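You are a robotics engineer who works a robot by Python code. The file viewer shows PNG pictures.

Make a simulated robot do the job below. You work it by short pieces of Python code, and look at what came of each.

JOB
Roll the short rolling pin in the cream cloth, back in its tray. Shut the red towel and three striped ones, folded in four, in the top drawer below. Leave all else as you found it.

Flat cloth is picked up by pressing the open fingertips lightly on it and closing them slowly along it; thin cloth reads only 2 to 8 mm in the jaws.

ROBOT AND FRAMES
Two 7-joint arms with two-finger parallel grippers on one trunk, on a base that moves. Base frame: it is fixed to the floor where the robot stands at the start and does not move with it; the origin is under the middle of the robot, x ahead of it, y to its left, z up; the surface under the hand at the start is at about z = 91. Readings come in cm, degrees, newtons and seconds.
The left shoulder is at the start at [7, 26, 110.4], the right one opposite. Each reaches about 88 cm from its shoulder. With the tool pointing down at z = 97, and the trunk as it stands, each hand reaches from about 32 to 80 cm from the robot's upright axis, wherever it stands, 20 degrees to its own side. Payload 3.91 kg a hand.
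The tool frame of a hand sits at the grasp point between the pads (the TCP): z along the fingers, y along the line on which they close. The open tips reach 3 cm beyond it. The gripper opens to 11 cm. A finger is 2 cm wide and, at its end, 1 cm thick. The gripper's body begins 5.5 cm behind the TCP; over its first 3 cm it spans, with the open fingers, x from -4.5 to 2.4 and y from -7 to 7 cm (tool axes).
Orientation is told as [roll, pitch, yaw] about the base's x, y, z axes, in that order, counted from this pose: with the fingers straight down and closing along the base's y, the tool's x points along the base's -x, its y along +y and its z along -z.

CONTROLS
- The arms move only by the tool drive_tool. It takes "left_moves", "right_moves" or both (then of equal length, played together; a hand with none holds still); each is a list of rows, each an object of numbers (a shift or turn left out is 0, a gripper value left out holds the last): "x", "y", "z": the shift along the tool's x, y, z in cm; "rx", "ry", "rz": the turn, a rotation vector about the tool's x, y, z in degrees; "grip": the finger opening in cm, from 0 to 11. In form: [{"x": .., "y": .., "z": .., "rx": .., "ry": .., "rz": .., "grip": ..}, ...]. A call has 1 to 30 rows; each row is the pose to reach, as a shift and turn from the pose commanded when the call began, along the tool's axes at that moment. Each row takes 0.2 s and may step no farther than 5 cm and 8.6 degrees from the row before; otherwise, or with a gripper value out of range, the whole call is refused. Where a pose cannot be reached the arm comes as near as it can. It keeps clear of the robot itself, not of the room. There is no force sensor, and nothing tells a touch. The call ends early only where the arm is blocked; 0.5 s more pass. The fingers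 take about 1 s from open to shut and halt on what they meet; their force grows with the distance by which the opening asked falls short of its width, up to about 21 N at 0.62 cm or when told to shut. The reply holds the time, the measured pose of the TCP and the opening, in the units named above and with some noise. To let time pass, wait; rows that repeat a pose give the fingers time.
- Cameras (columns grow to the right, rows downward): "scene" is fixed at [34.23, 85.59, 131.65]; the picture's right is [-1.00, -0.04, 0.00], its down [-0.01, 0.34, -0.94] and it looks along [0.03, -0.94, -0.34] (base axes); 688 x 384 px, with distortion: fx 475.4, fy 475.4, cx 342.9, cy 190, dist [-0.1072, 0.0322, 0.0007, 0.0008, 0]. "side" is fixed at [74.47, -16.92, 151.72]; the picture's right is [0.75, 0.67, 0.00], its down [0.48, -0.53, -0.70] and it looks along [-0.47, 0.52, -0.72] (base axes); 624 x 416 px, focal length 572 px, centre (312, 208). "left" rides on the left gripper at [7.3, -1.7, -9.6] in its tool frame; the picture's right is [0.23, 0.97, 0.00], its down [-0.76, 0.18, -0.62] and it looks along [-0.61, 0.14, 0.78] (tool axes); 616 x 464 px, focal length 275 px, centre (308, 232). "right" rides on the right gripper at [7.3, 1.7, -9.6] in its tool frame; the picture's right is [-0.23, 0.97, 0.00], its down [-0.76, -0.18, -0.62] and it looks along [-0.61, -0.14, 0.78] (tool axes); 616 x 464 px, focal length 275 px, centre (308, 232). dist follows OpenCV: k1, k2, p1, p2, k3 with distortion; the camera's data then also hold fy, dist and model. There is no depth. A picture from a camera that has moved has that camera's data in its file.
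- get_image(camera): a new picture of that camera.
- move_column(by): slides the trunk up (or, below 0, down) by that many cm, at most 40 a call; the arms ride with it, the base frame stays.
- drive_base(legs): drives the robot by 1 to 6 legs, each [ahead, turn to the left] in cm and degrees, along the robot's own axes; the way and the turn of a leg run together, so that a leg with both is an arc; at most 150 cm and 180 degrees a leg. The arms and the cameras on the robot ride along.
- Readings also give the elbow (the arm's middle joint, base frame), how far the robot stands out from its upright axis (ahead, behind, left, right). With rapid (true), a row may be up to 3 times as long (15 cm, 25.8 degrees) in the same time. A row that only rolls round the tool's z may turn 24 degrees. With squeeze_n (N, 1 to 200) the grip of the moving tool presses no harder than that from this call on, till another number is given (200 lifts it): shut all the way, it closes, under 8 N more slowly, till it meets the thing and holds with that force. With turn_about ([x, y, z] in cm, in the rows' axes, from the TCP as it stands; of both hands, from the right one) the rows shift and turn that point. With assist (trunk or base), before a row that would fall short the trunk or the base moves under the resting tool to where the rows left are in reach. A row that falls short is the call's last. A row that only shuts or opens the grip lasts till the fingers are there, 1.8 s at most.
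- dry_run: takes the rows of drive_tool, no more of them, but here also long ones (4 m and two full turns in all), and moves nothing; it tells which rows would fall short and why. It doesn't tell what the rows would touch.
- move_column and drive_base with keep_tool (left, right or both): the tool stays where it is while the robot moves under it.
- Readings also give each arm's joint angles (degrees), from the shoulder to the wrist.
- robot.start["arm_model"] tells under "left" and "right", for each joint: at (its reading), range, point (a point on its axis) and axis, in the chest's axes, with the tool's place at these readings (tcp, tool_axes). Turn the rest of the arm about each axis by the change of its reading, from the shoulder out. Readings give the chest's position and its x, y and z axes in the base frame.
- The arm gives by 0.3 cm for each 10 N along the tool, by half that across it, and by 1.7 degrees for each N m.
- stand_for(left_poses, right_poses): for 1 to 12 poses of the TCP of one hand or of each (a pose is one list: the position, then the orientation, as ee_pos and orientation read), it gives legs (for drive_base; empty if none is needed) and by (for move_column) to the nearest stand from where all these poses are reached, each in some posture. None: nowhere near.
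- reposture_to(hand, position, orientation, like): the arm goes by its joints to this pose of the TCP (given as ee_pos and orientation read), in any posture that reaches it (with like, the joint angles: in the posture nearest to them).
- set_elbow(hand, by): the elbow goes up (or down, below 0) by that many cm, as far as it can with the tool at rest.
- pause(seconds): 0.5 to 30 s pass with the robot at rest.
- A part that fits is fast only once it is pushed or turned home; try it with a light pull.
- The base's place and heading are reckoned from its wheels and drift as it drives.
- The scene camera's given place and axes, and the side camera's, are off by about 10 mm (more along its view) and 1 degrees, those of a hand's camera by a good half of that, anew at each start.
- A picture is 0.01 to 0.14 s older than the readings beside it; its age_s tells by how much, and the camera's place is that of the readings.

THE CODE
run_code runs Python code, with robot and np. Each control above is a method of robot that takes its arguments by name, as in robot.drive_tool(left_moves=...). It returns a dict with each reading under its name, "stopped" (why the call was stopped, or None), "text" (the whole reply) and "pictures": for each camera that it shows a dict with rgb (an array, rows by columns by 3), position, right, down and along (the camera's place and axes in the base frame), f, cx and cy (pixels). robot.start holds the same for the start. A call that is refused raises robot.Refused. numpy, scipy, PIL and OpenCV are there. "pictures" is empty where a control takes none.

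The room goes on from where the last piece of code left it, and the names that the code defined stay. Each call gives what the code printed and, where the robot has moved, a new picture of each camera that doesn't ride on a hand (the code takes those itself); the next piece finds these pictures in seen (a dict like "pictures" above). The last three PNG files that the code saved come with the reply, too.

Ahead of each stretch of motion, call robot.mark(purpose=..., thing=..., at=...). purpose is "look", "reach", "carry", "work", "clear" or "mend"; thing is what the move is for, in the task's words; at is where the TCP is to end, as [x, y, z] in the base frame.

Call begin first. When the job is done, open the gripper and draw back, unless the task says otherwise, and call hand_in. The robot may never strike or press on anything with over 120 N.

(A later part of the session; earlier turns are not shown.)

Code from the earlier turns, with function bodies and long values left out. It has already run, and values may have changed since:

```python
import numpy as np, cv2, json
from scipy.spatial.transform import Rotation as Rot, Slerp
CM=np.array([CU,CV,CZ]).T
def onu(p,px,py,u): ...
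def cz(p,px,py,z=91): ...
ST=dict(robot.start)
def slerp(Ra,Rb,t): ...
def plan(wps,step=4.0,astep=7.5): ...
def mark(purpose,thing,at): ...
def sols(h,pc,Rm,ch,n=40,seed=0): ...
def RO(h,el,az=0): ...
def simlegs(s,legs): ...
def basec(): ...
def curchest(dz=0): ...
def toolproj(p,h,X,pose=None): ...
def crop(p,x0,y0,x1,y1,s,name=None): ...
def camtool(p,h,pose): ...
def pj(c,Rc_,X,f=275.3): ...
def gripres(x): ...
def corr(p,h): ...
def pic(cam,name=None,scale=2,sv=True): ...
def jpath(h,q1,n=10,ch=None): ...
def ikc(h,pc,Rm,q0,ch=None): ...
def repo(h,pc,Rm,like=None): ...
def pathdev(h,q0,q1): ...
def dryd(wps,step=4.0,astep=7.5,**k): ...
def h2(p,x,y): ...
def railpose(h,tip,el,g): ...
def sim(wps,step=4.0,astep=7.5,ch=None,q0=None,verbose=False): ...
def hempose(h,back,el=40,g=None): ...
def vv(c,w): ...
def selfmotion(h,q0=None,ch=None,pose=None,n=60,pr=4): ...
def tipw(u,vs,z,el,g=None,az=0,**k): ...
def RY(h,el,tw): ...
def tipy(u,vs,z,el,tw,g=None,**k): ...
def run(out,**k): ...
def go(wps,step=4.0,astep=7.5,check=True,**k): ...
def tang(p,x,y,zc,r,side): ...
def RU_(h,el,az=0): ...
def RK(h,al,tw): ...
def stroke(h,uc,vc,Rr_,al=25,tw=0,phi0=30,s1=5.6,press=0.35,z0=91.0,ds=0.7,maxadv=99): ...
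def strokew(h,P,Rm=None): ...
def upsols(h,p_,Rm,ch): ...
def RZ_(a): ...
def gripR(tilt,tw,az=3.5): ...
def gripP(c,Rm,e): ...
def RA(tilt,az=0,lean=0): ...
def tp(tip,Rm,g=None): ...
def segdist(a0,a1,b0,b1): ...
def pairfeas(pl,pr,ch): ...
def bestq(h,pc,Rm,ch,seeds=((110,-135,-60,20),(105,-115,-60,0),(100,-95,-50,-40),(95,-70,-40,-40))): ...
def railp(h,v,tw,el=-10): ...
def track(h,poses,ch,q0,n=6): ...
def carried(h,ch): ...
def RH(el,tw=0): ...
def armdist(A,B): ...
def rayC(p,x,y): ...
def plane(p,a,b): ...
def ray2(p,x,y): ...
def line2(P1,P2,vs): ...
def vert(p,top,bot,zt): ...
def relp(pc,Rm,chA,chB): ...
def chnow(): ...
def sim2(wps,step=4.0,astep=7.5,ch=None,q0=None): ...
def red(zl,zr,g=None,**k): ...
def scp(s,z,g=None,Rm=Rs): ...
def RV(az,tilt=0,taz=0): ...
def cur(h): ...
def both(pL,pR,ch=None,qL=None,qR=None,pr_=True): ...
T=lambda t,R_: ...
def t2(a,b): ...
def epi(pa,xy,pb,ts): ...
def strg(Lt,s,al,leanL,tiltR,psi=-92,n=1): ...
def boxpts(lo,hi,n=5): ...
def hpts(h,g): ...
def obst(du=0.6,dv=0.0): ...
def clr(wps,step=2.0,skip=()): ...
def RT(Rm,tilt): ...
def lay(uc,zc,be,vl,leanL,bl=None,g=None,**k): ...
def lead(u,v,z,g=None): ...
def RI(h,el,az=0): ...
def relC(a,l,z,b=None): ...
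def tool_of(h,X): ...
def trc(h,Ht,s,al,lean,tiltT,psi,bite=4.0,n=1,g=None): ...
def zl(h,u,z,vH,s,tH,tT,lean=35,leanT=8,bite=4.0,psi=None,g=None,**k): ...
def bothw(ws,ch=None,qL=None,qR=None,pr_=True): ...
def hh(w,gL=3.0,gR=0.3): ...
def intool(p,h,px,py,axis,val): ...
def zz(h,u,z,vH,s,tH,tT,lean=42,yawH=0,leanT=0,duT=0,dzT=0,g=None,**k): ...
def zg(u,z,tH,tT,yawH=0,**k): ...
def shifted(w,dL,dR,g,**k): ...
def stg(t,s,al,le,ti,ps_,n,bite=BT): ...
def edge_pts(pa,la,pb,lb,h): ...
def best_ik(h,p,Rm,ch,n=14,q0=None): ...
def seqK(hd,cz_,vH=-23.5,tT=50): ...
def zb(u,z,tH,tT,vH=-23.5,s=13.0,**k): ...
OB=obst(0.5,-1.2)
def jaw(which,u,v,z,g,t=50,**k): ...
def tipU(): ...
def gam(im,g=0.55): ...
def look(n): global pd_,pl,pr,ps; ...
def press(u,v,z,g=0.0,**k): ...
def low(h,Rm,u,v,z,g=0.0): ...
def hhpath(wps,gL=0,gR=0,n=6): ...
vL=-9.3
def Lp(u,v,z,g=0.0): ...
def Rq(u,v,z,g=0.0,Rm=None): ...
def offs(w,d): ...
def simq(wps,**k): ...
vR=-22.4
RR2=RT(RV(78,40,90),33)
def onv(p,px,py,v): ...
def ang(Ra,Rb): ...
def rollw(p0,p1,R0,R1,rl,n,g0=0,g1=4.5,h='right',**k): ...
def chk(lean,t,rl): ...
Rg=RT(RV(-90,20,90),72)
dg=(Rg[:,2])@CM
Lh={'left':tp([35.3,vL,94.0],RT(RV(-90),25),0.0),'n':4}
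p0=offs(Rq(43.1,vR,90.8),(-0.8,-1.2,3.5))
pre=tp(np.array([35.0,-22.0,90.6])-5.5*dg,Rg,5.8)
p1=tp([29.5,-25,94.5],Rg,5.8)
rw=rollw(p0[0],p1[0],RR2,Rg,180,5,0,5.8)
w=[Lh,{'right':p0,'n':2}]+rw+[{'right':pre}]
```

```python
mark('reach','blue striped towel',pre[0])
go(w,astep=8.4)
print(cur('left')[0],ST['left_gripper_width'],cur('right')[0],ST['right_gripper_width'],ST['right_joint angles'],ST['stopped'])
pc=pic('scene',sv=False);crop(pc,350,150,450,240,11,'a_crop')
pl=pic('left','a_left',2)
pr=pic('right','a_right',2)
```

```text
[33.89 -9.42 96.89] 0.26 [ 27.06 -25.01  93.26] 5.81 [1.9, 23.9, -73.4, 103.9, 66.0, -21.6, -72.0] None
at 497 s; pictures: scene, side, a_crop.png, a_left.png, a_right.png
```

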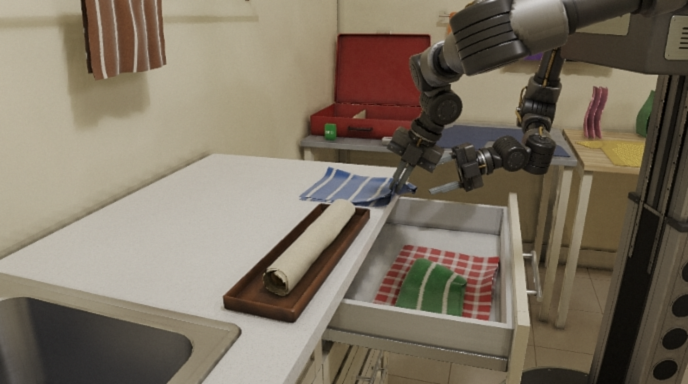

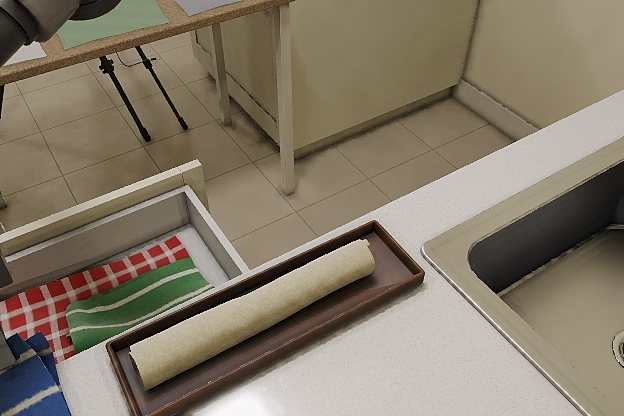

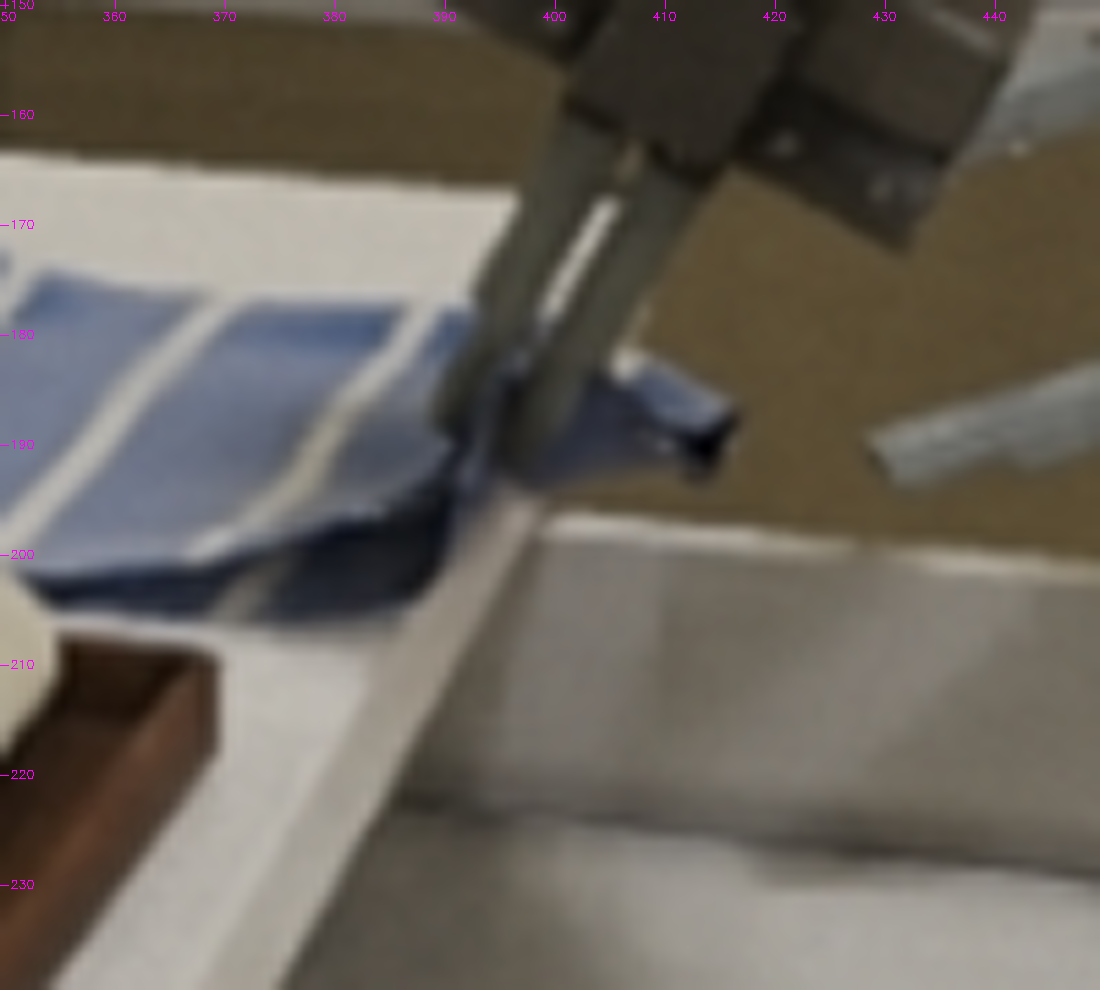

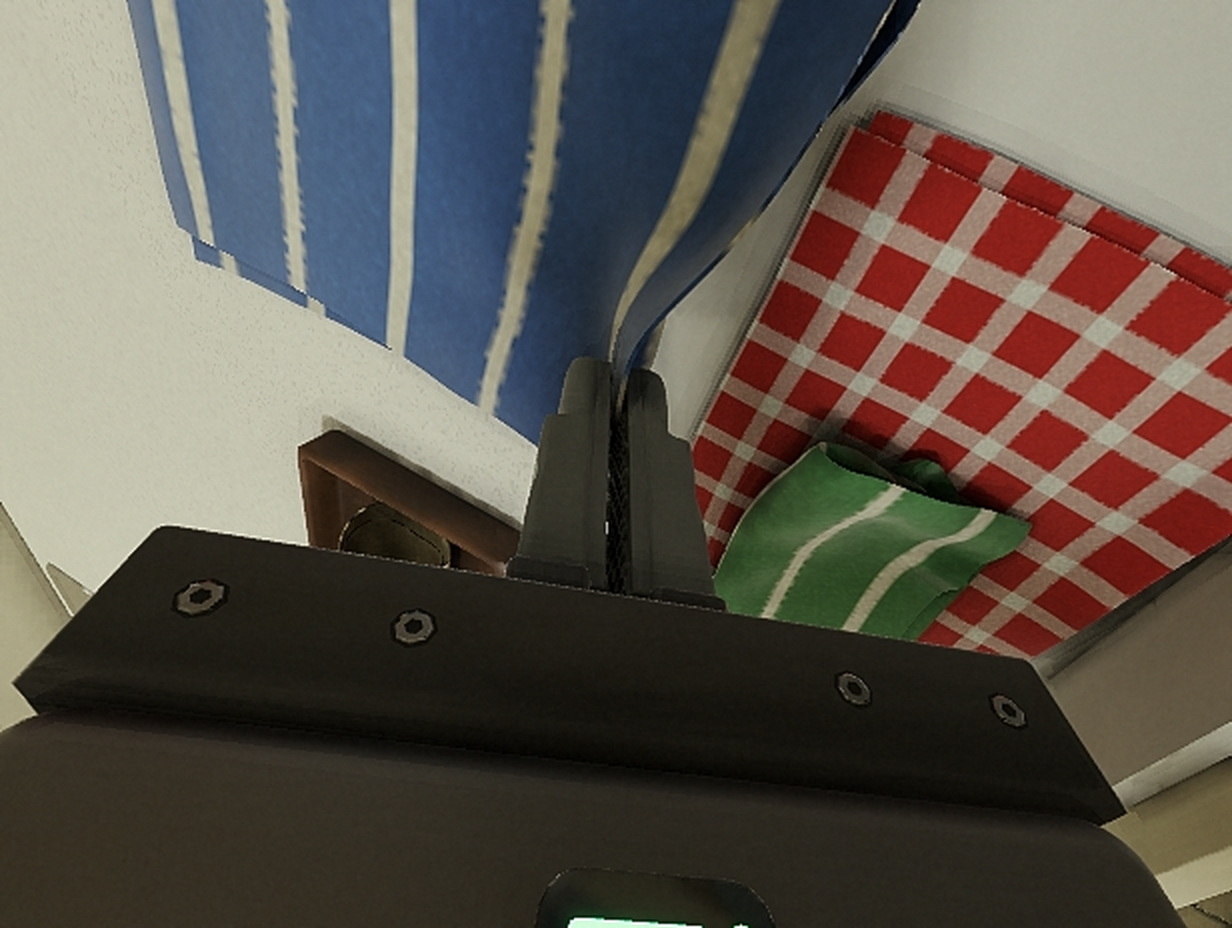

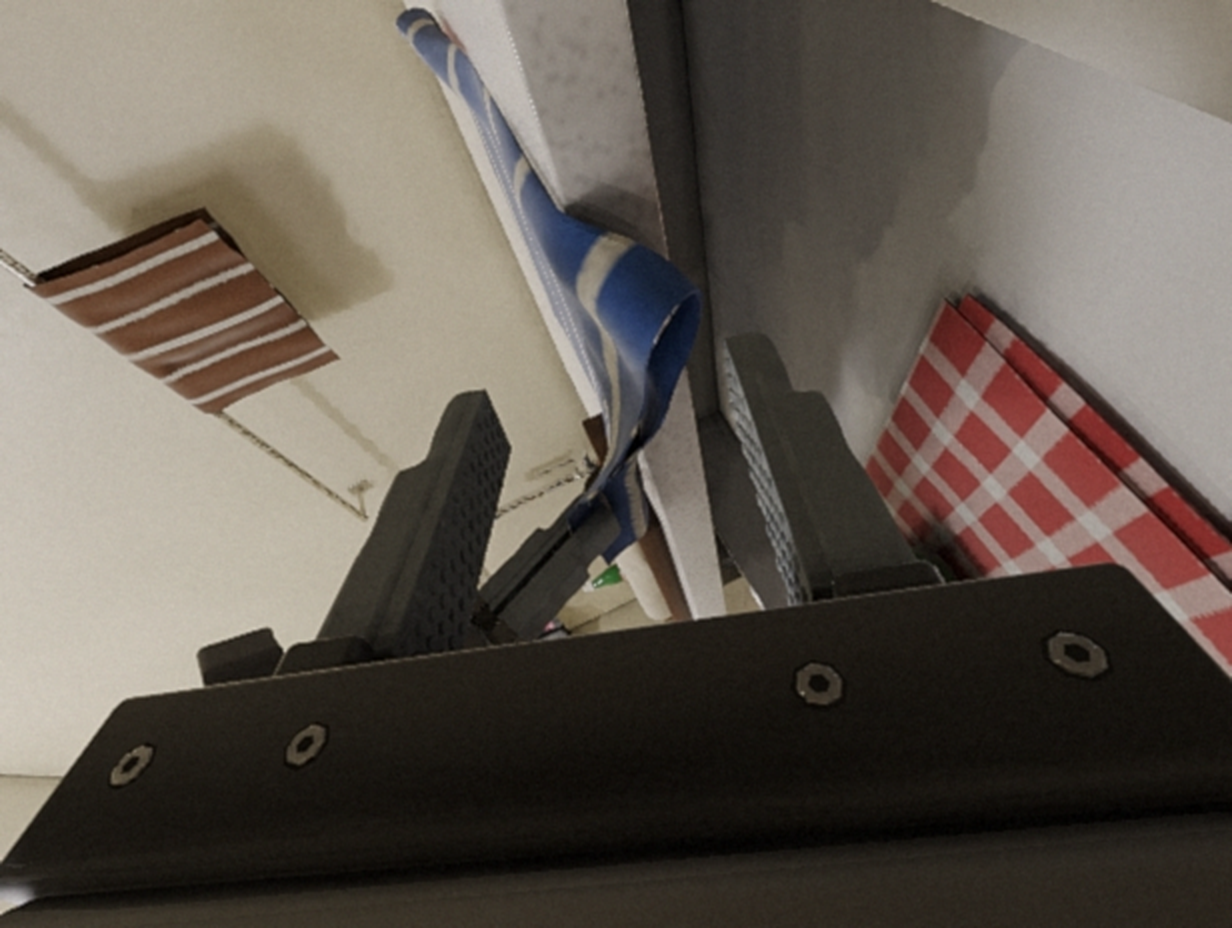

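```python
crop(pr,240,80,400,290,5,'a_right')
def tips(h,g=None):
    p_,R_=cur(h);g=ST[h+'_gripper_width'] if g is None else g
    return {(sx,sy):p_+(np.array([sx,sy*g/2,3.0])@R_.T)@CM for sx in (1,-1) for sy in (1,-1)}
T_=tips('right')
for k_,v_ in T_.items(): print(k_,v_)
lo=min(T_.values(),key=lambda x:x[2]+0.0*x[1])
print('lip',cz(pr,270,85,91),onu(pr,270,85,36.2),onu(pr,327,85,36.2),onu(pr,322,240,36.2),onu(pr,355,260,36.2))
for px,py in [(349,147),(340,146),(325,180),(345,175),(322,220),(303,238),(283,105),(312,120)]:
    print(px,py,[np.round(onu(pr,px,py,u),1) for u in (32,33,34,36.2)])
print('scene tip',[onv(pc,428.3,189.3,v) for v in (-23,-24,-25)])
print('scene loop',onv(pc,416.8,187.5,-25),onv(pc,414,193,-21),onv(pc,414,193,-23))
```

```text
(1, 1) [ 29.18 -24.92  89.52]
(1, -1) [ 30.96 -24.92  95.05]
(-1, 1) [ 28.52 -23.05  89.73]
(-1, -1) [ 30.31 -23.04  95.26]
lip [ 38.31 -24.97  91.  ] [ 36.2  -26.12  91.28] [ 36.2  -24.67  87.96] [36.2  -7.84 91.44] [36.2   1.17 88.  ]
349 147 [array([ 32. , -23.3,  88.7]), array([ 33. , -22.3,  88.3]), array([ 34. , -21.3,  87.9]), array([ 36.2, -19.1,  87. ])]
340 146 [array([ 32. , -23.7,  89.2]), array([ 33. , -22.7,  88.9]), array([ 34. , -21.8,  88.5]), array([ 36.2, -19.6,  87.7])]
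325 180 [array([ 32. , -21.6,  90.5]), array([ 33. , -20.5,  90.3]), array([ 34. , -19.3,  90. ]), array([ 36.2, -16.8,  89.5])]
345 175 [array([ 32. , -21.3,  89.2]), array([ 33. , -20.1,  88.8]), array([ 34. , -18.9,  88.5]), array([ 36.2, -16.3,  87.6])]
322 220 [array([ 32. , -17.8,  91.5]), array([ 33. , -16.3,  91.3]), array([ 34. , -14.8,  91.1]), array([ 36.2, -11.5,  90.8])]
303 238 [array([ 32. , -16.6,  93.3]), array([ 33. , -15. ,  93.3]), array([ 34. , -13.4,  93.3]), array([36.2, -9.9, 93.3])]
283 105 [array([ 32. , -27.4,  91.6]), array([ 33. , -26.7,  91.4]), array([ 34. , -26.1,  91.3]), array([ 36.2, -24.7,  90.9])]
312 120 [array([ 32. , -26. ,  90.5]), array([ 33. , -25.3,  90.2]), array([ 34. , -24.5,  89.9]), array([ 36.2, -22.8,  89.4])]
scene tip [array([ 23.69, -23.  ,  91.11]), array([ 23.81, -24.  ,  90.76]), array([ 23.93, -25.  ,  90.4 ])]
scene loop [ 26.93 -25.    90.58] [ 26.99 -21.    90.44] [ 27.29 -23.    89.71]
at 497 s; pictures: a_right.png
```

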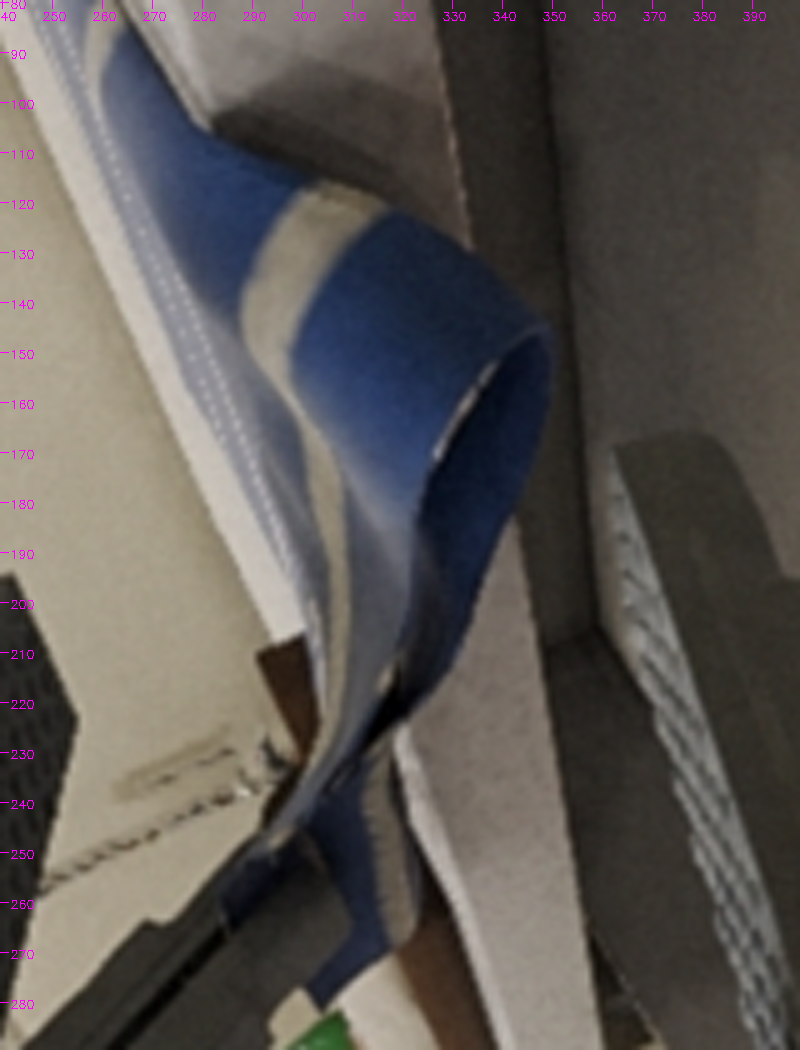

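```python
def jawR(u,v,z,g,t=72,lean=20,**k):
    n=np.array([np.cos(np.radians(t)),0,np.sin(np.radians(t))])
    return dict(right=tp(np.array([u,v,z])+n*g/2,RT(RV(-90,lean,90),t),g),**k)
wg=[jawR(30.8,-22.9,87.3,7.2),jawR(35.1,-21.4,86.4,7.4,n=3),jawR(34.8,-21.5,87.9,5.8,n=3),jawR(34.3,-21.6,89.4,4.2,n=3),jawR(34.2,-21.6,90.7,2.8,n=3)]
print(np.array(hhpath(wg,0,7.4)));clr(wg);print(simq(wg))
```

```text
[6.6 4.6 4.1 3.7 3.4]
right clear {'rwall': (np.float64(2.3), 3), 'counter': (np.float64(0.8), 7)} of 14
left n 13 err 0.0 margin 22 minz elb 128 w5 121 end [  72    2 -103   85  -62  -39 -120] elb [ 17.  13. 128.]
right n 13 err 0.0 margin 21 minz elb 104 w5 96 end [  8  22 -71  97  61 -25 -67] elb [  6. -55. 105.]
arm dist [16, 15, 15, 14, 14, 14, 14, 14, 14, 14, 14, 14, 14]
at 497 s; pictures: none, as the robot has not moved
```

```python
mark('reach','blue striped towel',wg[-1]['right'][0])
go(wg)
print(cur('right')[0],ST['right_gripper_width'],ST['stopped'])
pc=pic('scene',sv=False);crop(pc,350,150,450,240,11,'a_crop')
pr=pic('right',sv=False);crop(pr,200,100,420,330,5,'a_right')
pl=pic('left','a_left',2)
```

```text
[ 31.65 -22.69  93.07] 2.81 None
at 500 s; pictures: scene, side, a_crop.png, a_right.png, a_left.png
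```

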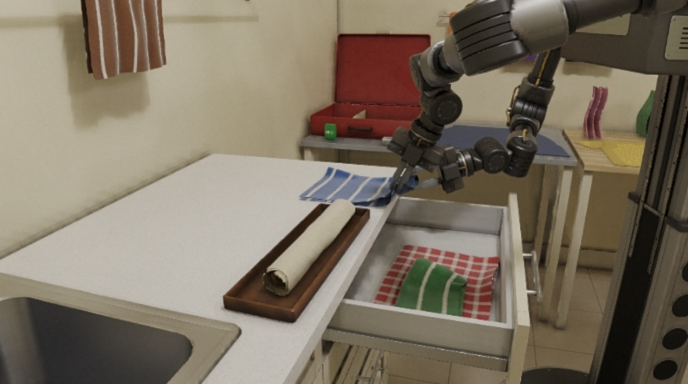

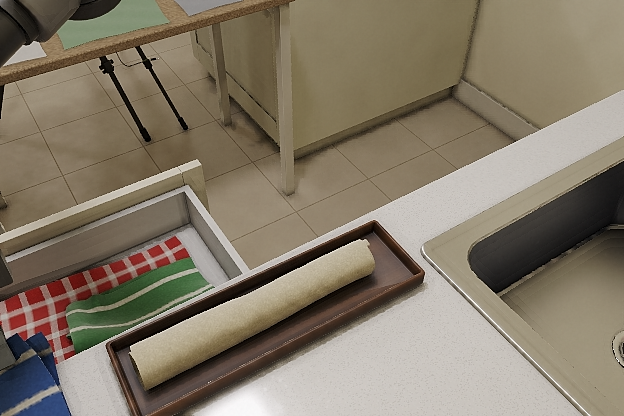

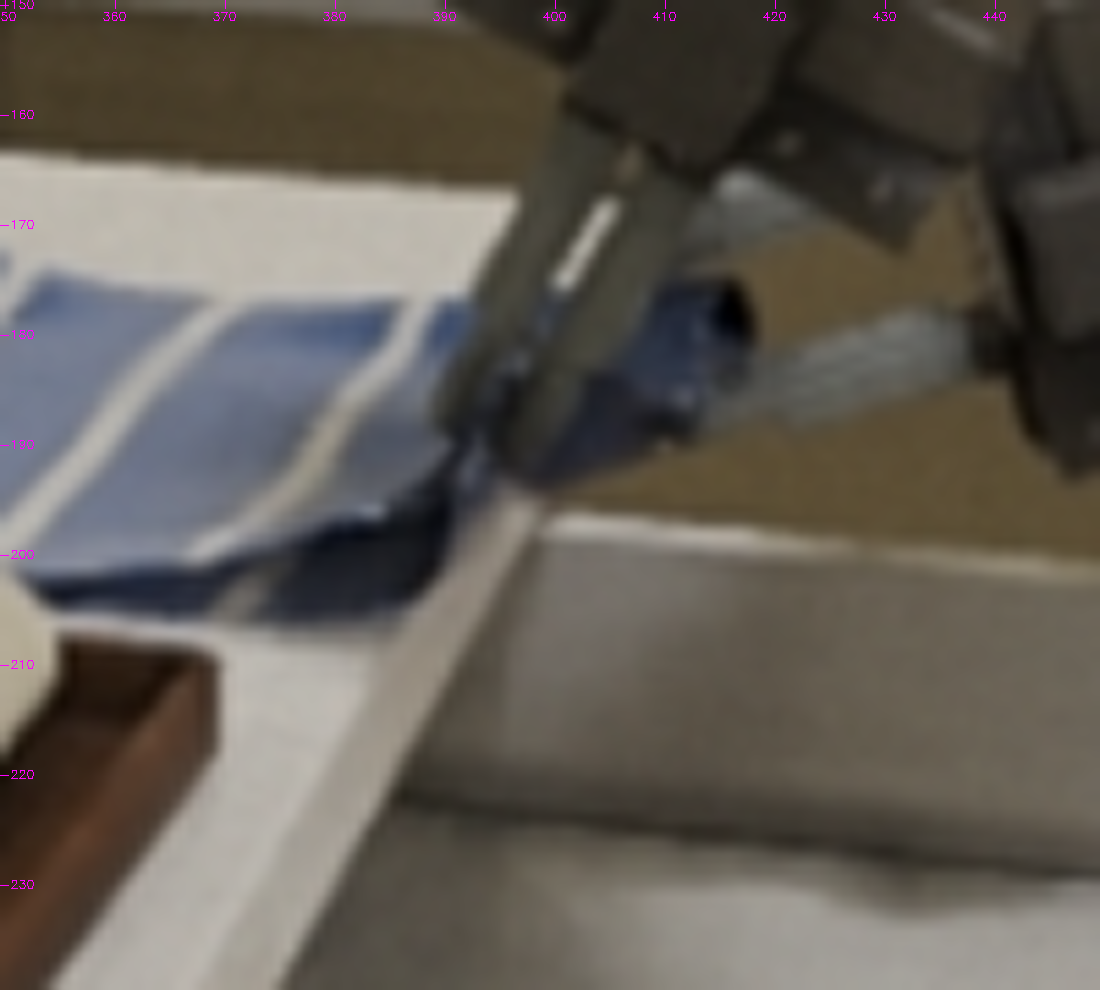

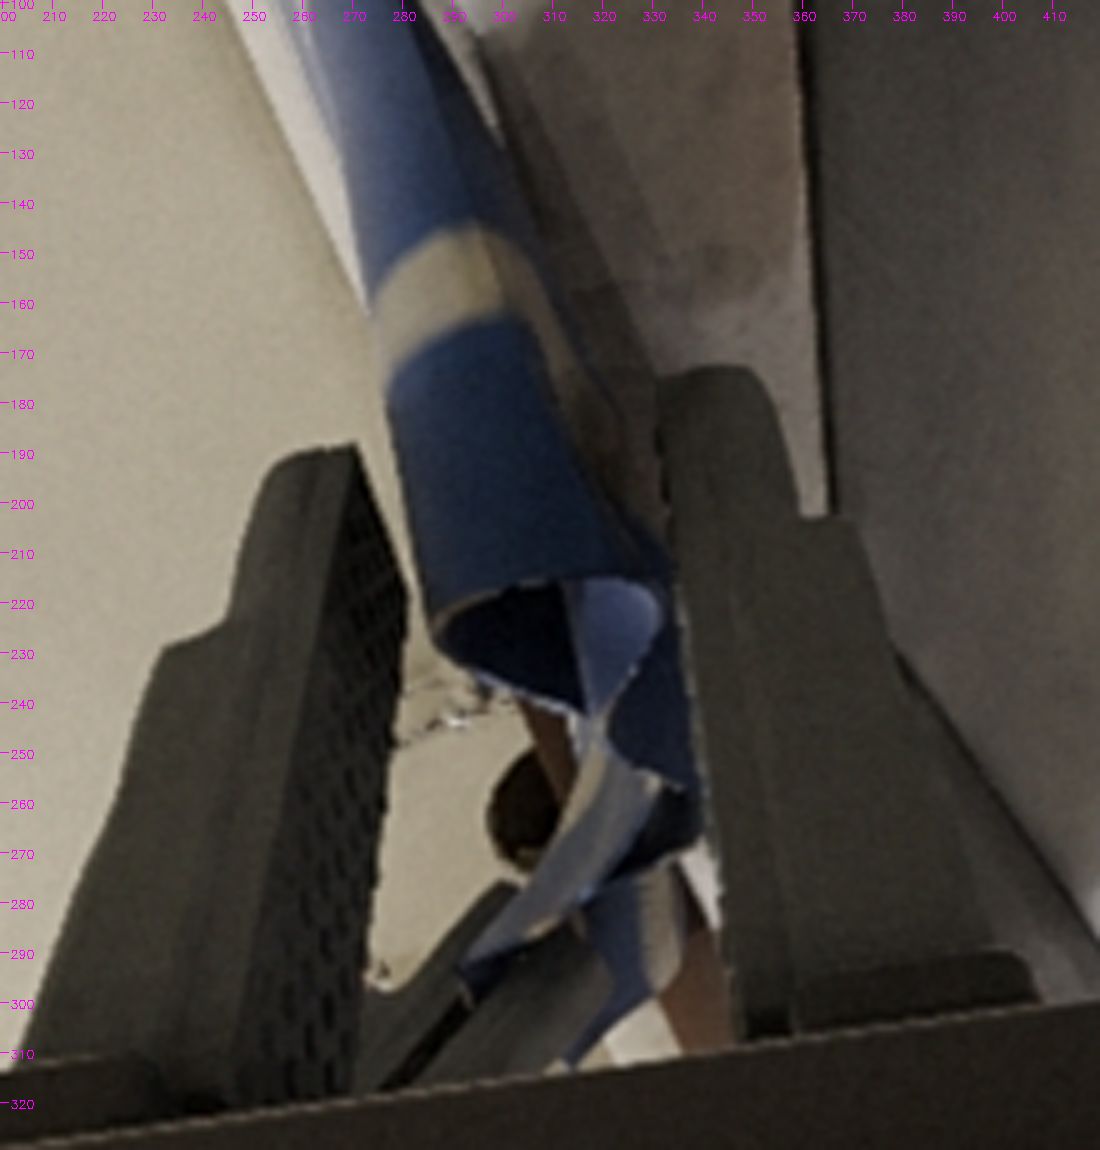

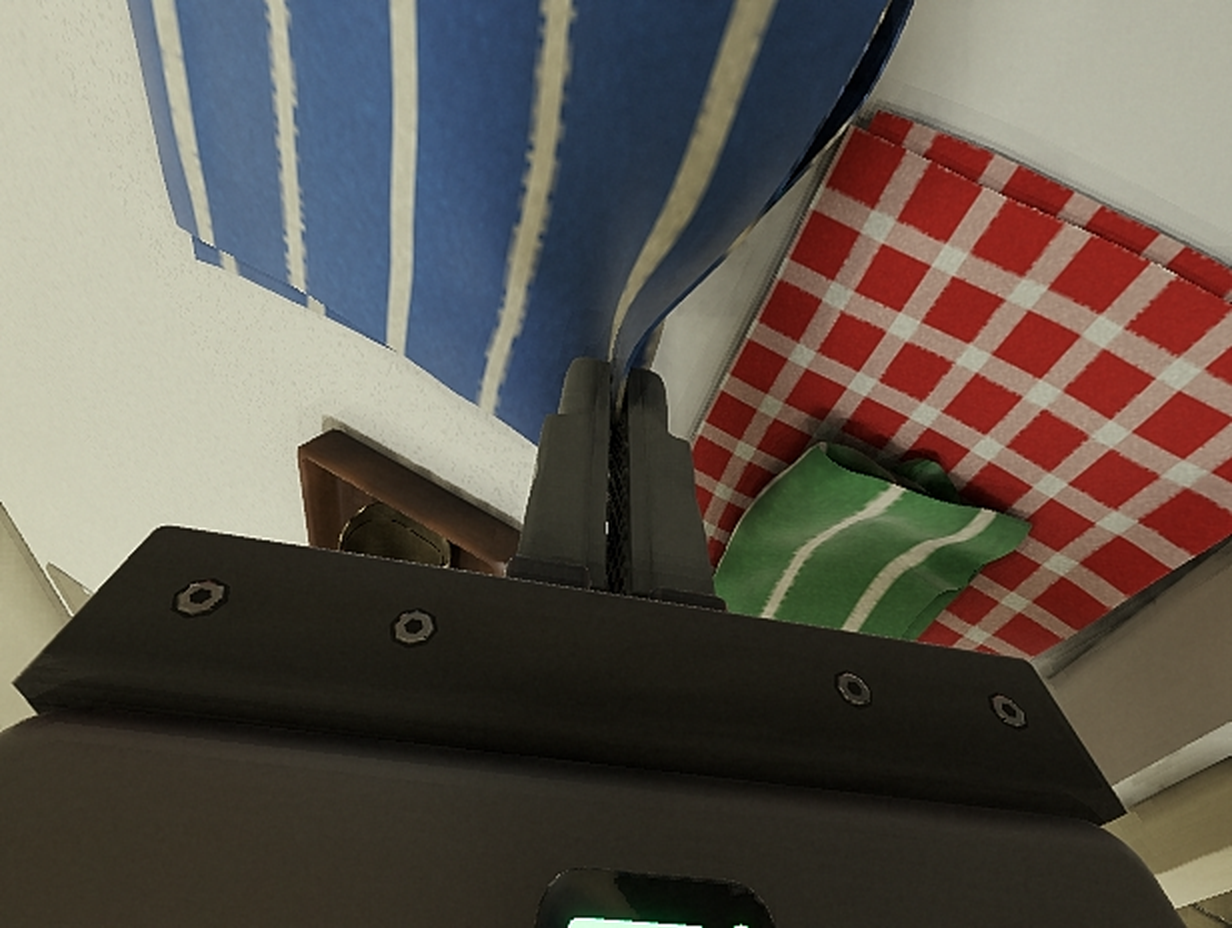

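```python
wh=[jawR(34.4,-21.6,91.2,0.7,n=5),jawR(34.45,-21.6,91.4,0.0,n=2)]
mark('reach','blue striped towel',wh[-1]['right'][0])
go(wh)
print(cur('right')[0],ST['right_gripper_width'],ST['stopped'])
pc=pic('scene',sv=False);crop(pc,350,150,450,240,11,'a_crop')
pr=pic('right',sv=False);crop(pr,200,100,420,330,5,'a_right')
pl=pic('left','a_left',2)
```

```text
[ 31.52 -22.74  92.49] 1.04 None
at 501 s; pictures: scene, side, a_crop.png, a_right.png, a_left.png
```

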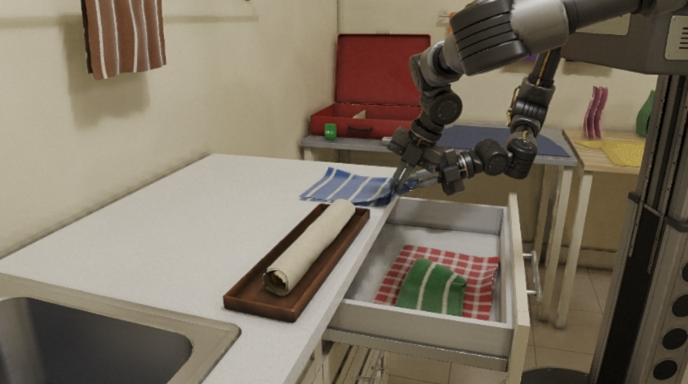

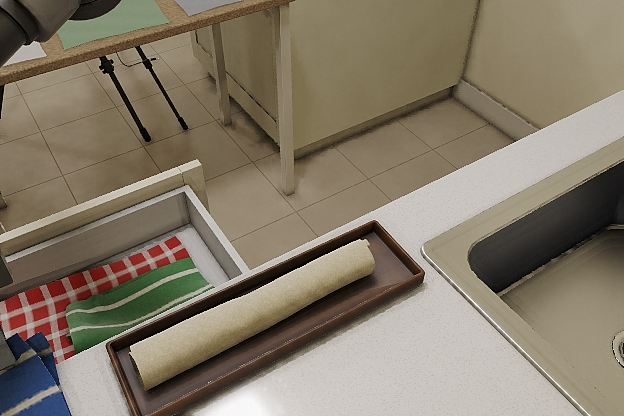

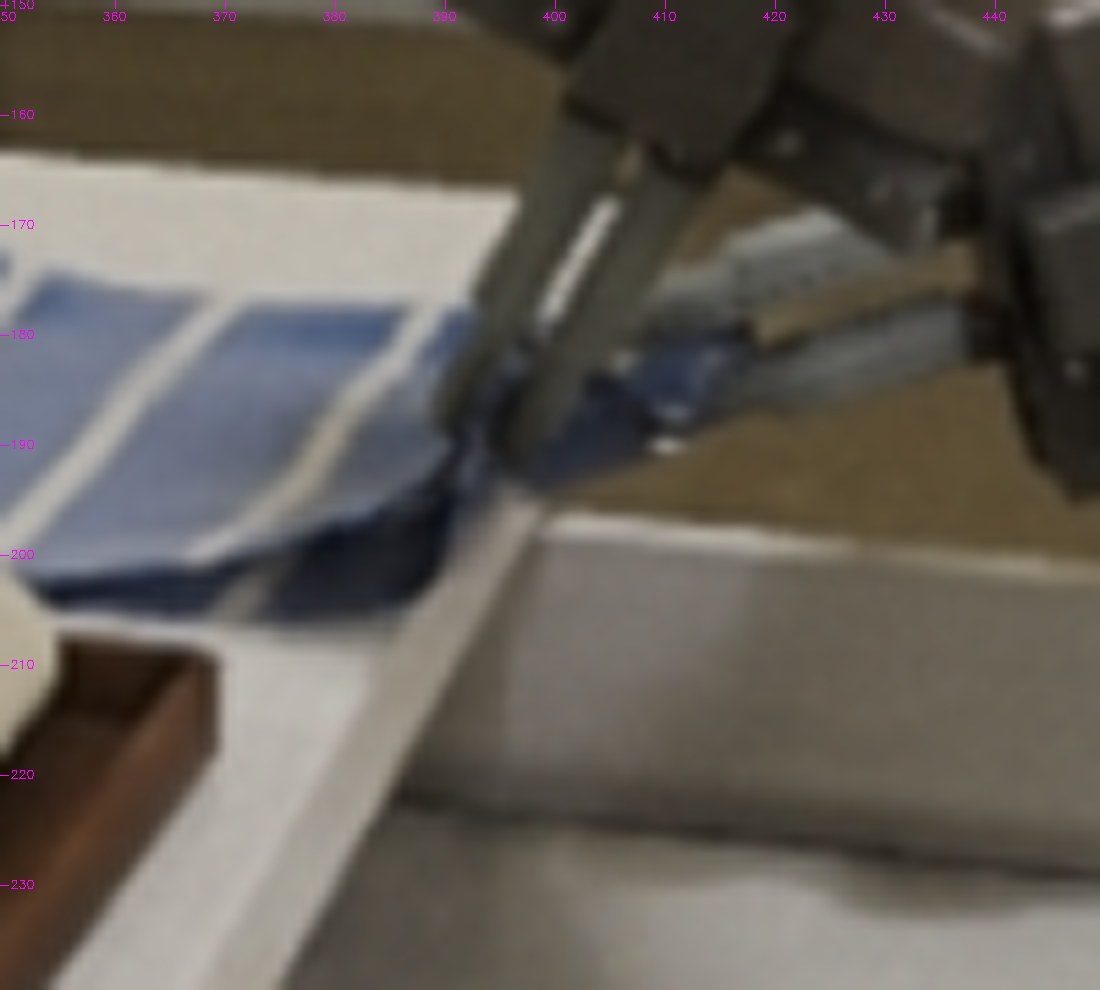

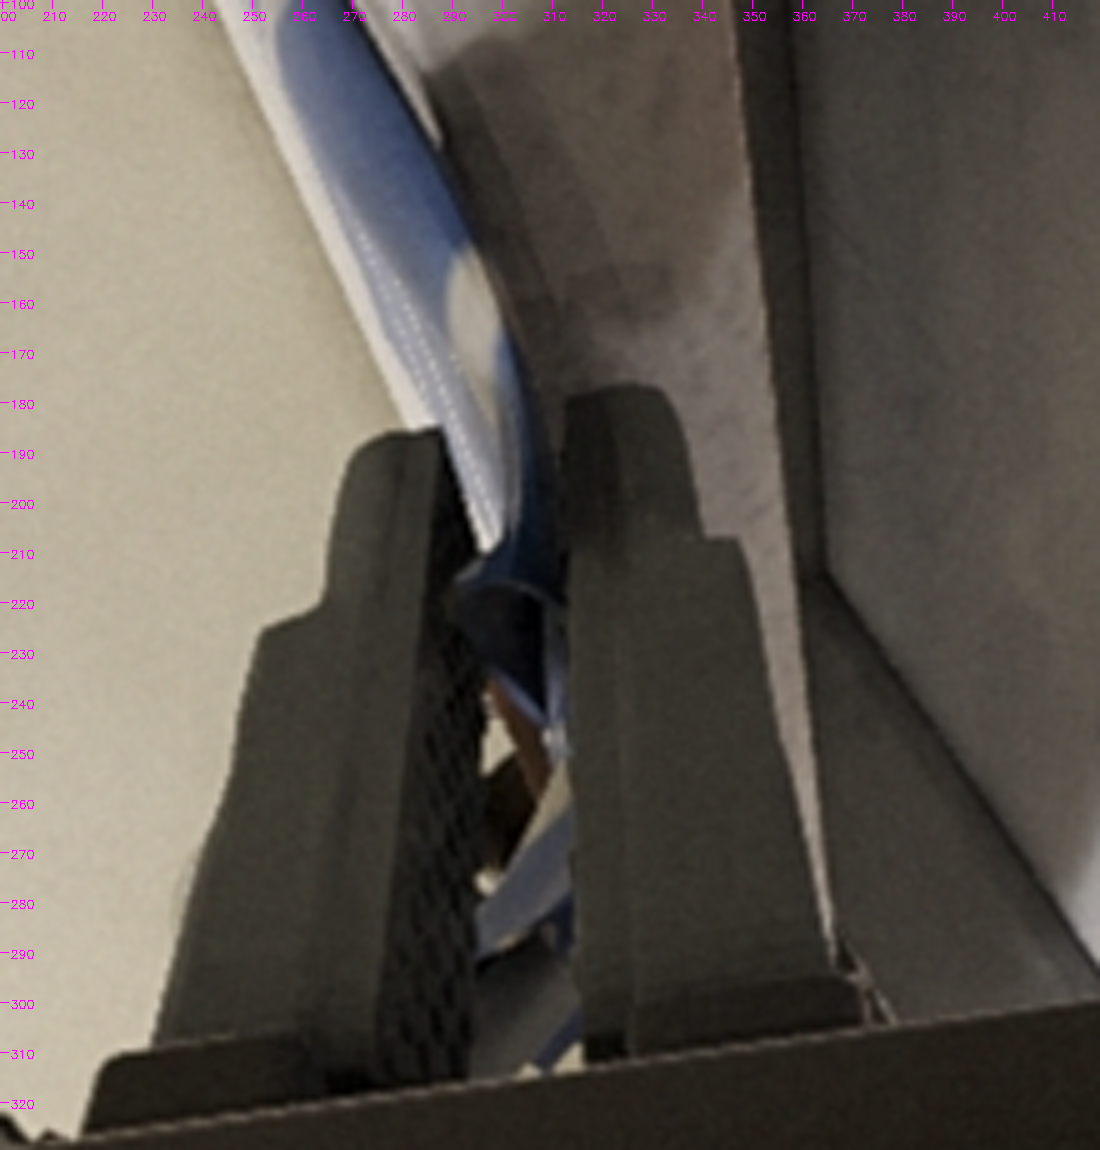

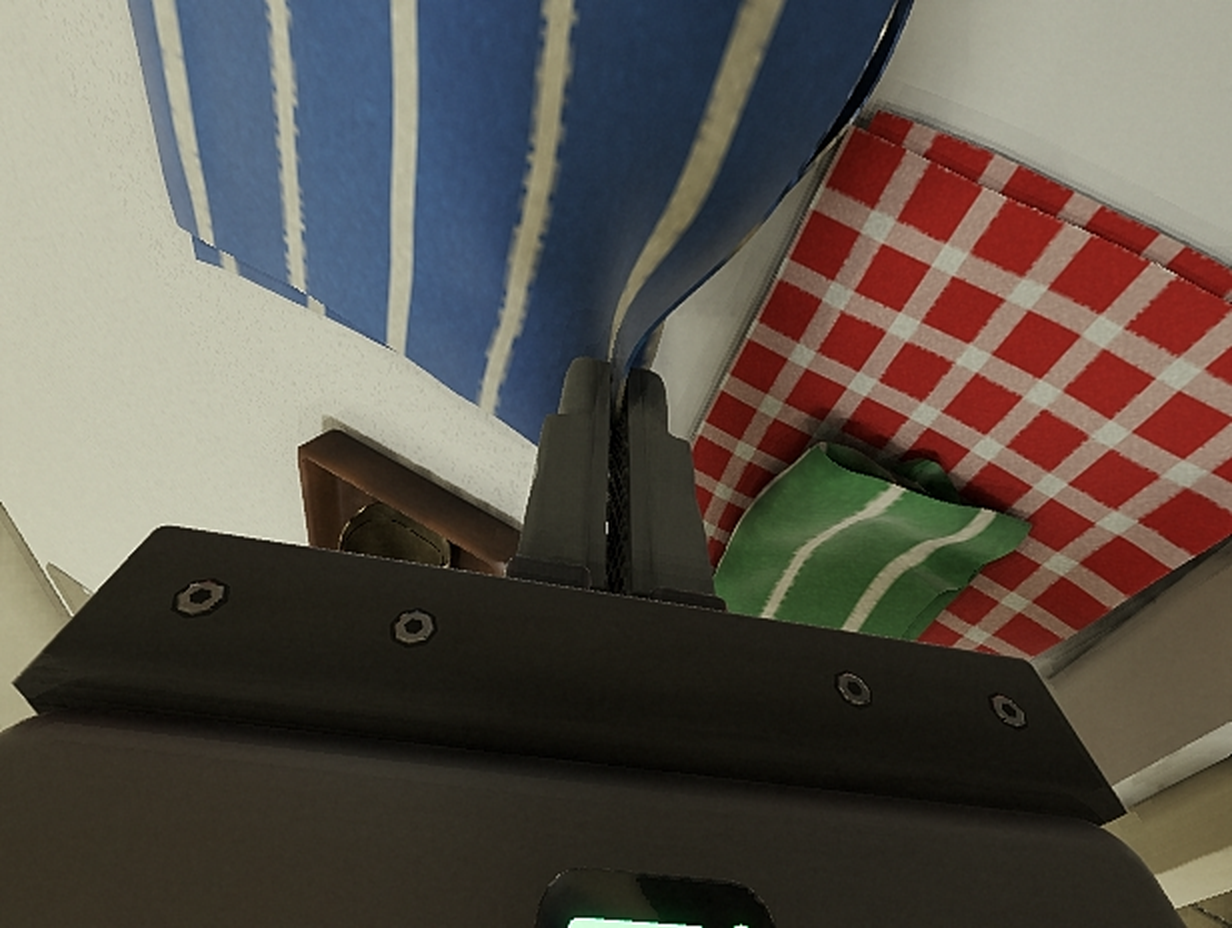

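```python
r=robot.get_image(camera='right')
print({k:r[k] for k in r if 'gripper' in k or k=='time'})
pr=pic('right',sv=False);
im=pr['rgb'];pp=dict(pr);pp['rgb']=gam(im,0.55) 
crop(pp,250,150,370,300,8,'a_right')
```

```text
{}
at 501 s; pictures: a_right.png
```

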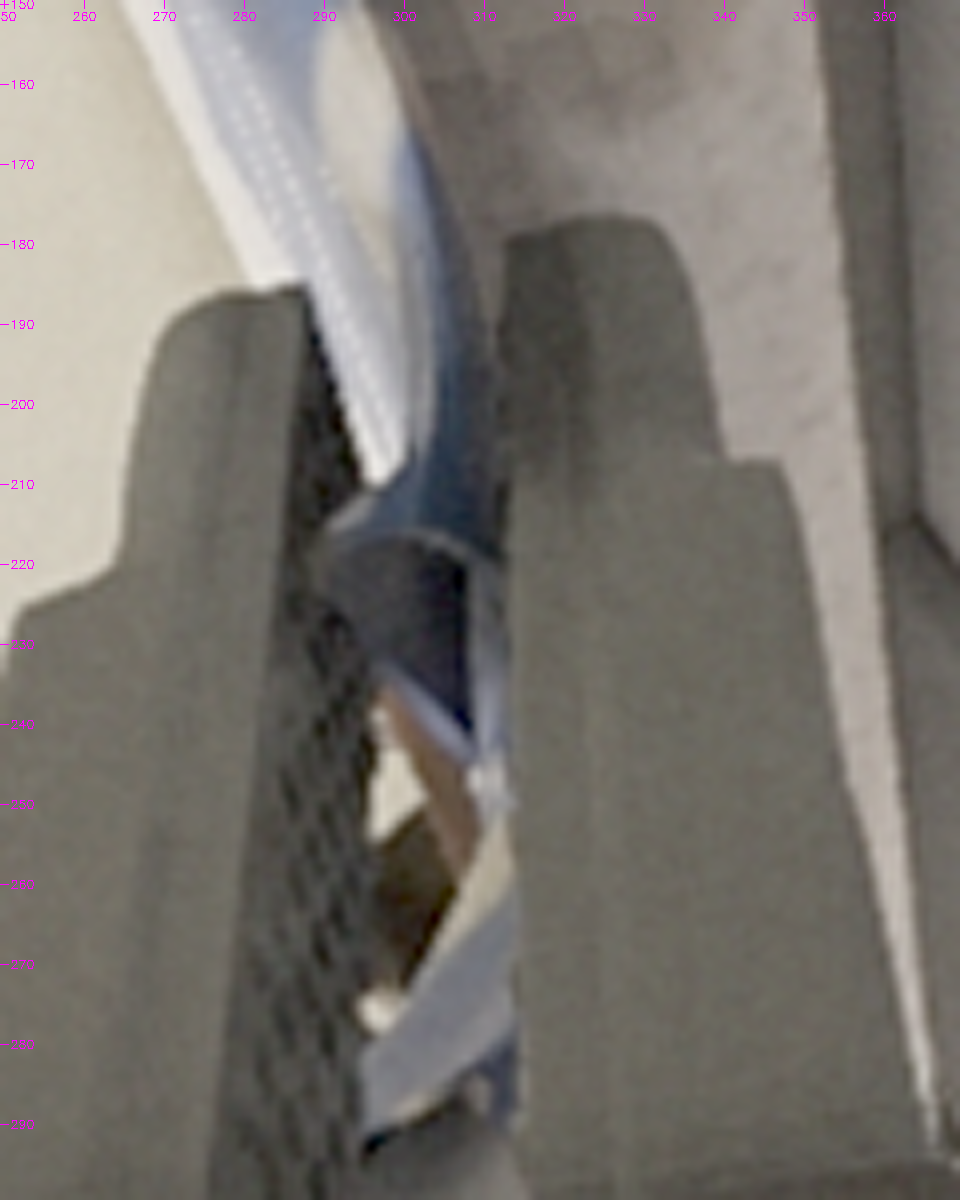

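```python
def tipof(w,h): 
    p_,R_=w[h][:2];return np.array(p_)+3*(R_[:,2]@CM)
for a_ in [(18.5,101.5,0,0,0),(19.5,99,0,0,0),(24.5,96,6,6,3),(28.5,92,15,18,7),(29.3,88.5,20,25,10),(26.5,86.3,20,25,8),(23.8,83.6,17,20,3),(22.1,81.6,14,15,0),(21.4,80.7,13,14,0)]:
    w_=zz('right',a_[0],a_[1],0,13.7,a_[2],a_[3],yawH=a_[4])
    print(a_,tipof(w_,'right'),tipof(w_,'left'),w_['right'][1][:,2]@CM)
print(OB.keys() if hasattr(OB,'keys') else OB)
print(OB)
```

```text
(18.5, 101.5, 0, 0, 0) [ 18.5    0.47 100.98] [ 18.5  13.7 101.5] [ 0.    0.67 -0.74]
(19.5, 99, 0, 0, 0) [19.5   0.47 98.48] [19.5 13.7 99. ] [ 0.    0.67 -0.74]
(24.5, 96, 6, 6, 3) [24.58  0.47 95.49] [24.5 13.7 96. ] [ 0.11  0.67 -0.74]
(28.5, 92, 15, 18, 7) [28.69  0.46 91.51] [28.5 13.7 92. ] [ 0.27  0.66 -0.7 ]
(29.3, 88.5, 20, 25, 10) [29.55  0.46 88.04] [29.3 13.7 88.5] [ 0.36  0.66 -0.66]
(26.5, 86.3, 20, 25, 8) [26.74  0.46 85.83] [26.5 13.7 86.3] [ 0.34  0.66 -0.67]
(23.8, 83.6, 17, 20, 3) [23.98  0.47 83.11] [23.8 13.7 83.6] [ 0.25  0.67 -0.7 ]
(22.1, 81.6, 14, 15, 0) [22.23  0.47 81.1 ] [22.1 13.7 81.6] [ 0.18  0.67 -0.72]
(21.4, 80.7, 13, 14, 0) [21.52  0.47 80.19] [21.4 13.7 80.7] [ 0.17  0.67 -0.72]
dict_keys(['panel', 'front', 'rwall', 'lwall', 'counter', 'tray'])
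{'panel': (array([  7.2, -35.1,  74. ]), array([ 9. , 25.3, 87.7])), 'front': (array([  9. , -31.6,  74. ]), array([10.5, 22.9, 85. ])), 'rwall': (array([  9. , -31.6,  74. ]), array([ 40.5, -30.3,  85. ])), 'lwall': (array([ 9. , 21.6, 74. ]), array([40.5, 22.9, 85. ])), 'counter': (array([ 35.9, -36.8,  88. ]), array([ 99.5, 198.8,  91. ])), 'tray': (array([38.1, -1.2, 91. ]), array([49.5, 39.8, 96.2]))}
at 501 s; pictures: none, as the robot has not moved
```

```python
def zb2(u,z,tR,tL,vR=-22.4,s=14.0,lean=27,duL=0,dzL=0,gL=0.0,gR=0.0,leanL=0,**k):
    """reference point = cloth point 2.2 cm below the held edge; vR = v of the right edge point"""
    RRm=RT(RV(-90,lean,90),tR);RLm=RT(RV(-90,leanL,-90),tL)
    dR=np.array([np.sin(np.radians(tR)),0,-np.cos(np.radians(tR))]);dL=np.array([np.sin(np.radians(tL)),0,-np.cos(np.radians(tL))])
    ER=np.array([u,vR,z])-2.2*dR
    EL=np.array([u+duL,vR+s,z+dzL])-2.2*dL
    return dict(right=tp(ER+2.3*(RRm[:,2]@CM),RRm,gR),left=tp(EL+1.2*(RLm[:,2]@CM),RLm,gL),**k)
for h,b_ in (('right',2.3),('left',1.2)):
    p_,R_=cur(h);print(h,p_+(3-b_)*(R_[:,2]@CM))
wl=[zb2(35.0,96.0,52,25,s=13.3,lean=22,dzL=0.8),zb2(34.5,101,35,20,s=13.7,lean=24),zb2(33.5,107,18,12),zb2(32,112.5,5,4),zb2(27,111.5,0,0),zb2(20,105,0,0),zb2(18.5,101.5,0,0)]
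wz=[zb2(19.5,98.8,0,0),zb2(24.5,95.8,6,6),zb2(28.5,91.8,15,18),zb2(29.3,88.3,20,25),zb2(26.5,86.1,20,25),zb2(23.8,83.4,17,20),zb2(22.1,81.4,14,15),zb2(21.4,80.3,13,14)]
print(np.array(hhpath(wl+wz,0.3,1.0)));clr(wl+wz);print(simq(wl+wz))
```

```text
right [ 32.14 -22.5   92.29]
left [34.66 -9.4  95.25]
[1.7 1.9 2.6 3.5 3.6 3.6 3.6 3.6 3.6 3.6 3.6 3.6 3.6 3.6 3.6]
left clear {'panel': (np.float64(3.3), 39), 'front': (np.float64(3.4), 39)} of 40
right clear {'panel': (np.float64(3.4), 39), 'front': (np.float64(2.6), 39), 'rwall': (np.float64(1.6), 39), 'counter': (np.float64(1.6), 0)} of 40
left n 27 err 0.0 margin 0 minz elb 121 w5 109 end [  62    4 -118   89  -52  -40 -116] elb [ 14.  13. 121.]
right n 27 err 15.5 margin 0 minz elb 103 w5 99 end [-14 -22  17 102 -37 -69 -64] elb [-12. -35. 105.]
arm dist [14, 14, 14, 14, 14, 14, 14, 14, 14, 15, 16, 16, 17, 16, 15, 14, 14, 14, 14, 14, 14, 14, 25, 15, 14, 14, 14]
at 501 s; pictures: none, as the robot has not moved
```

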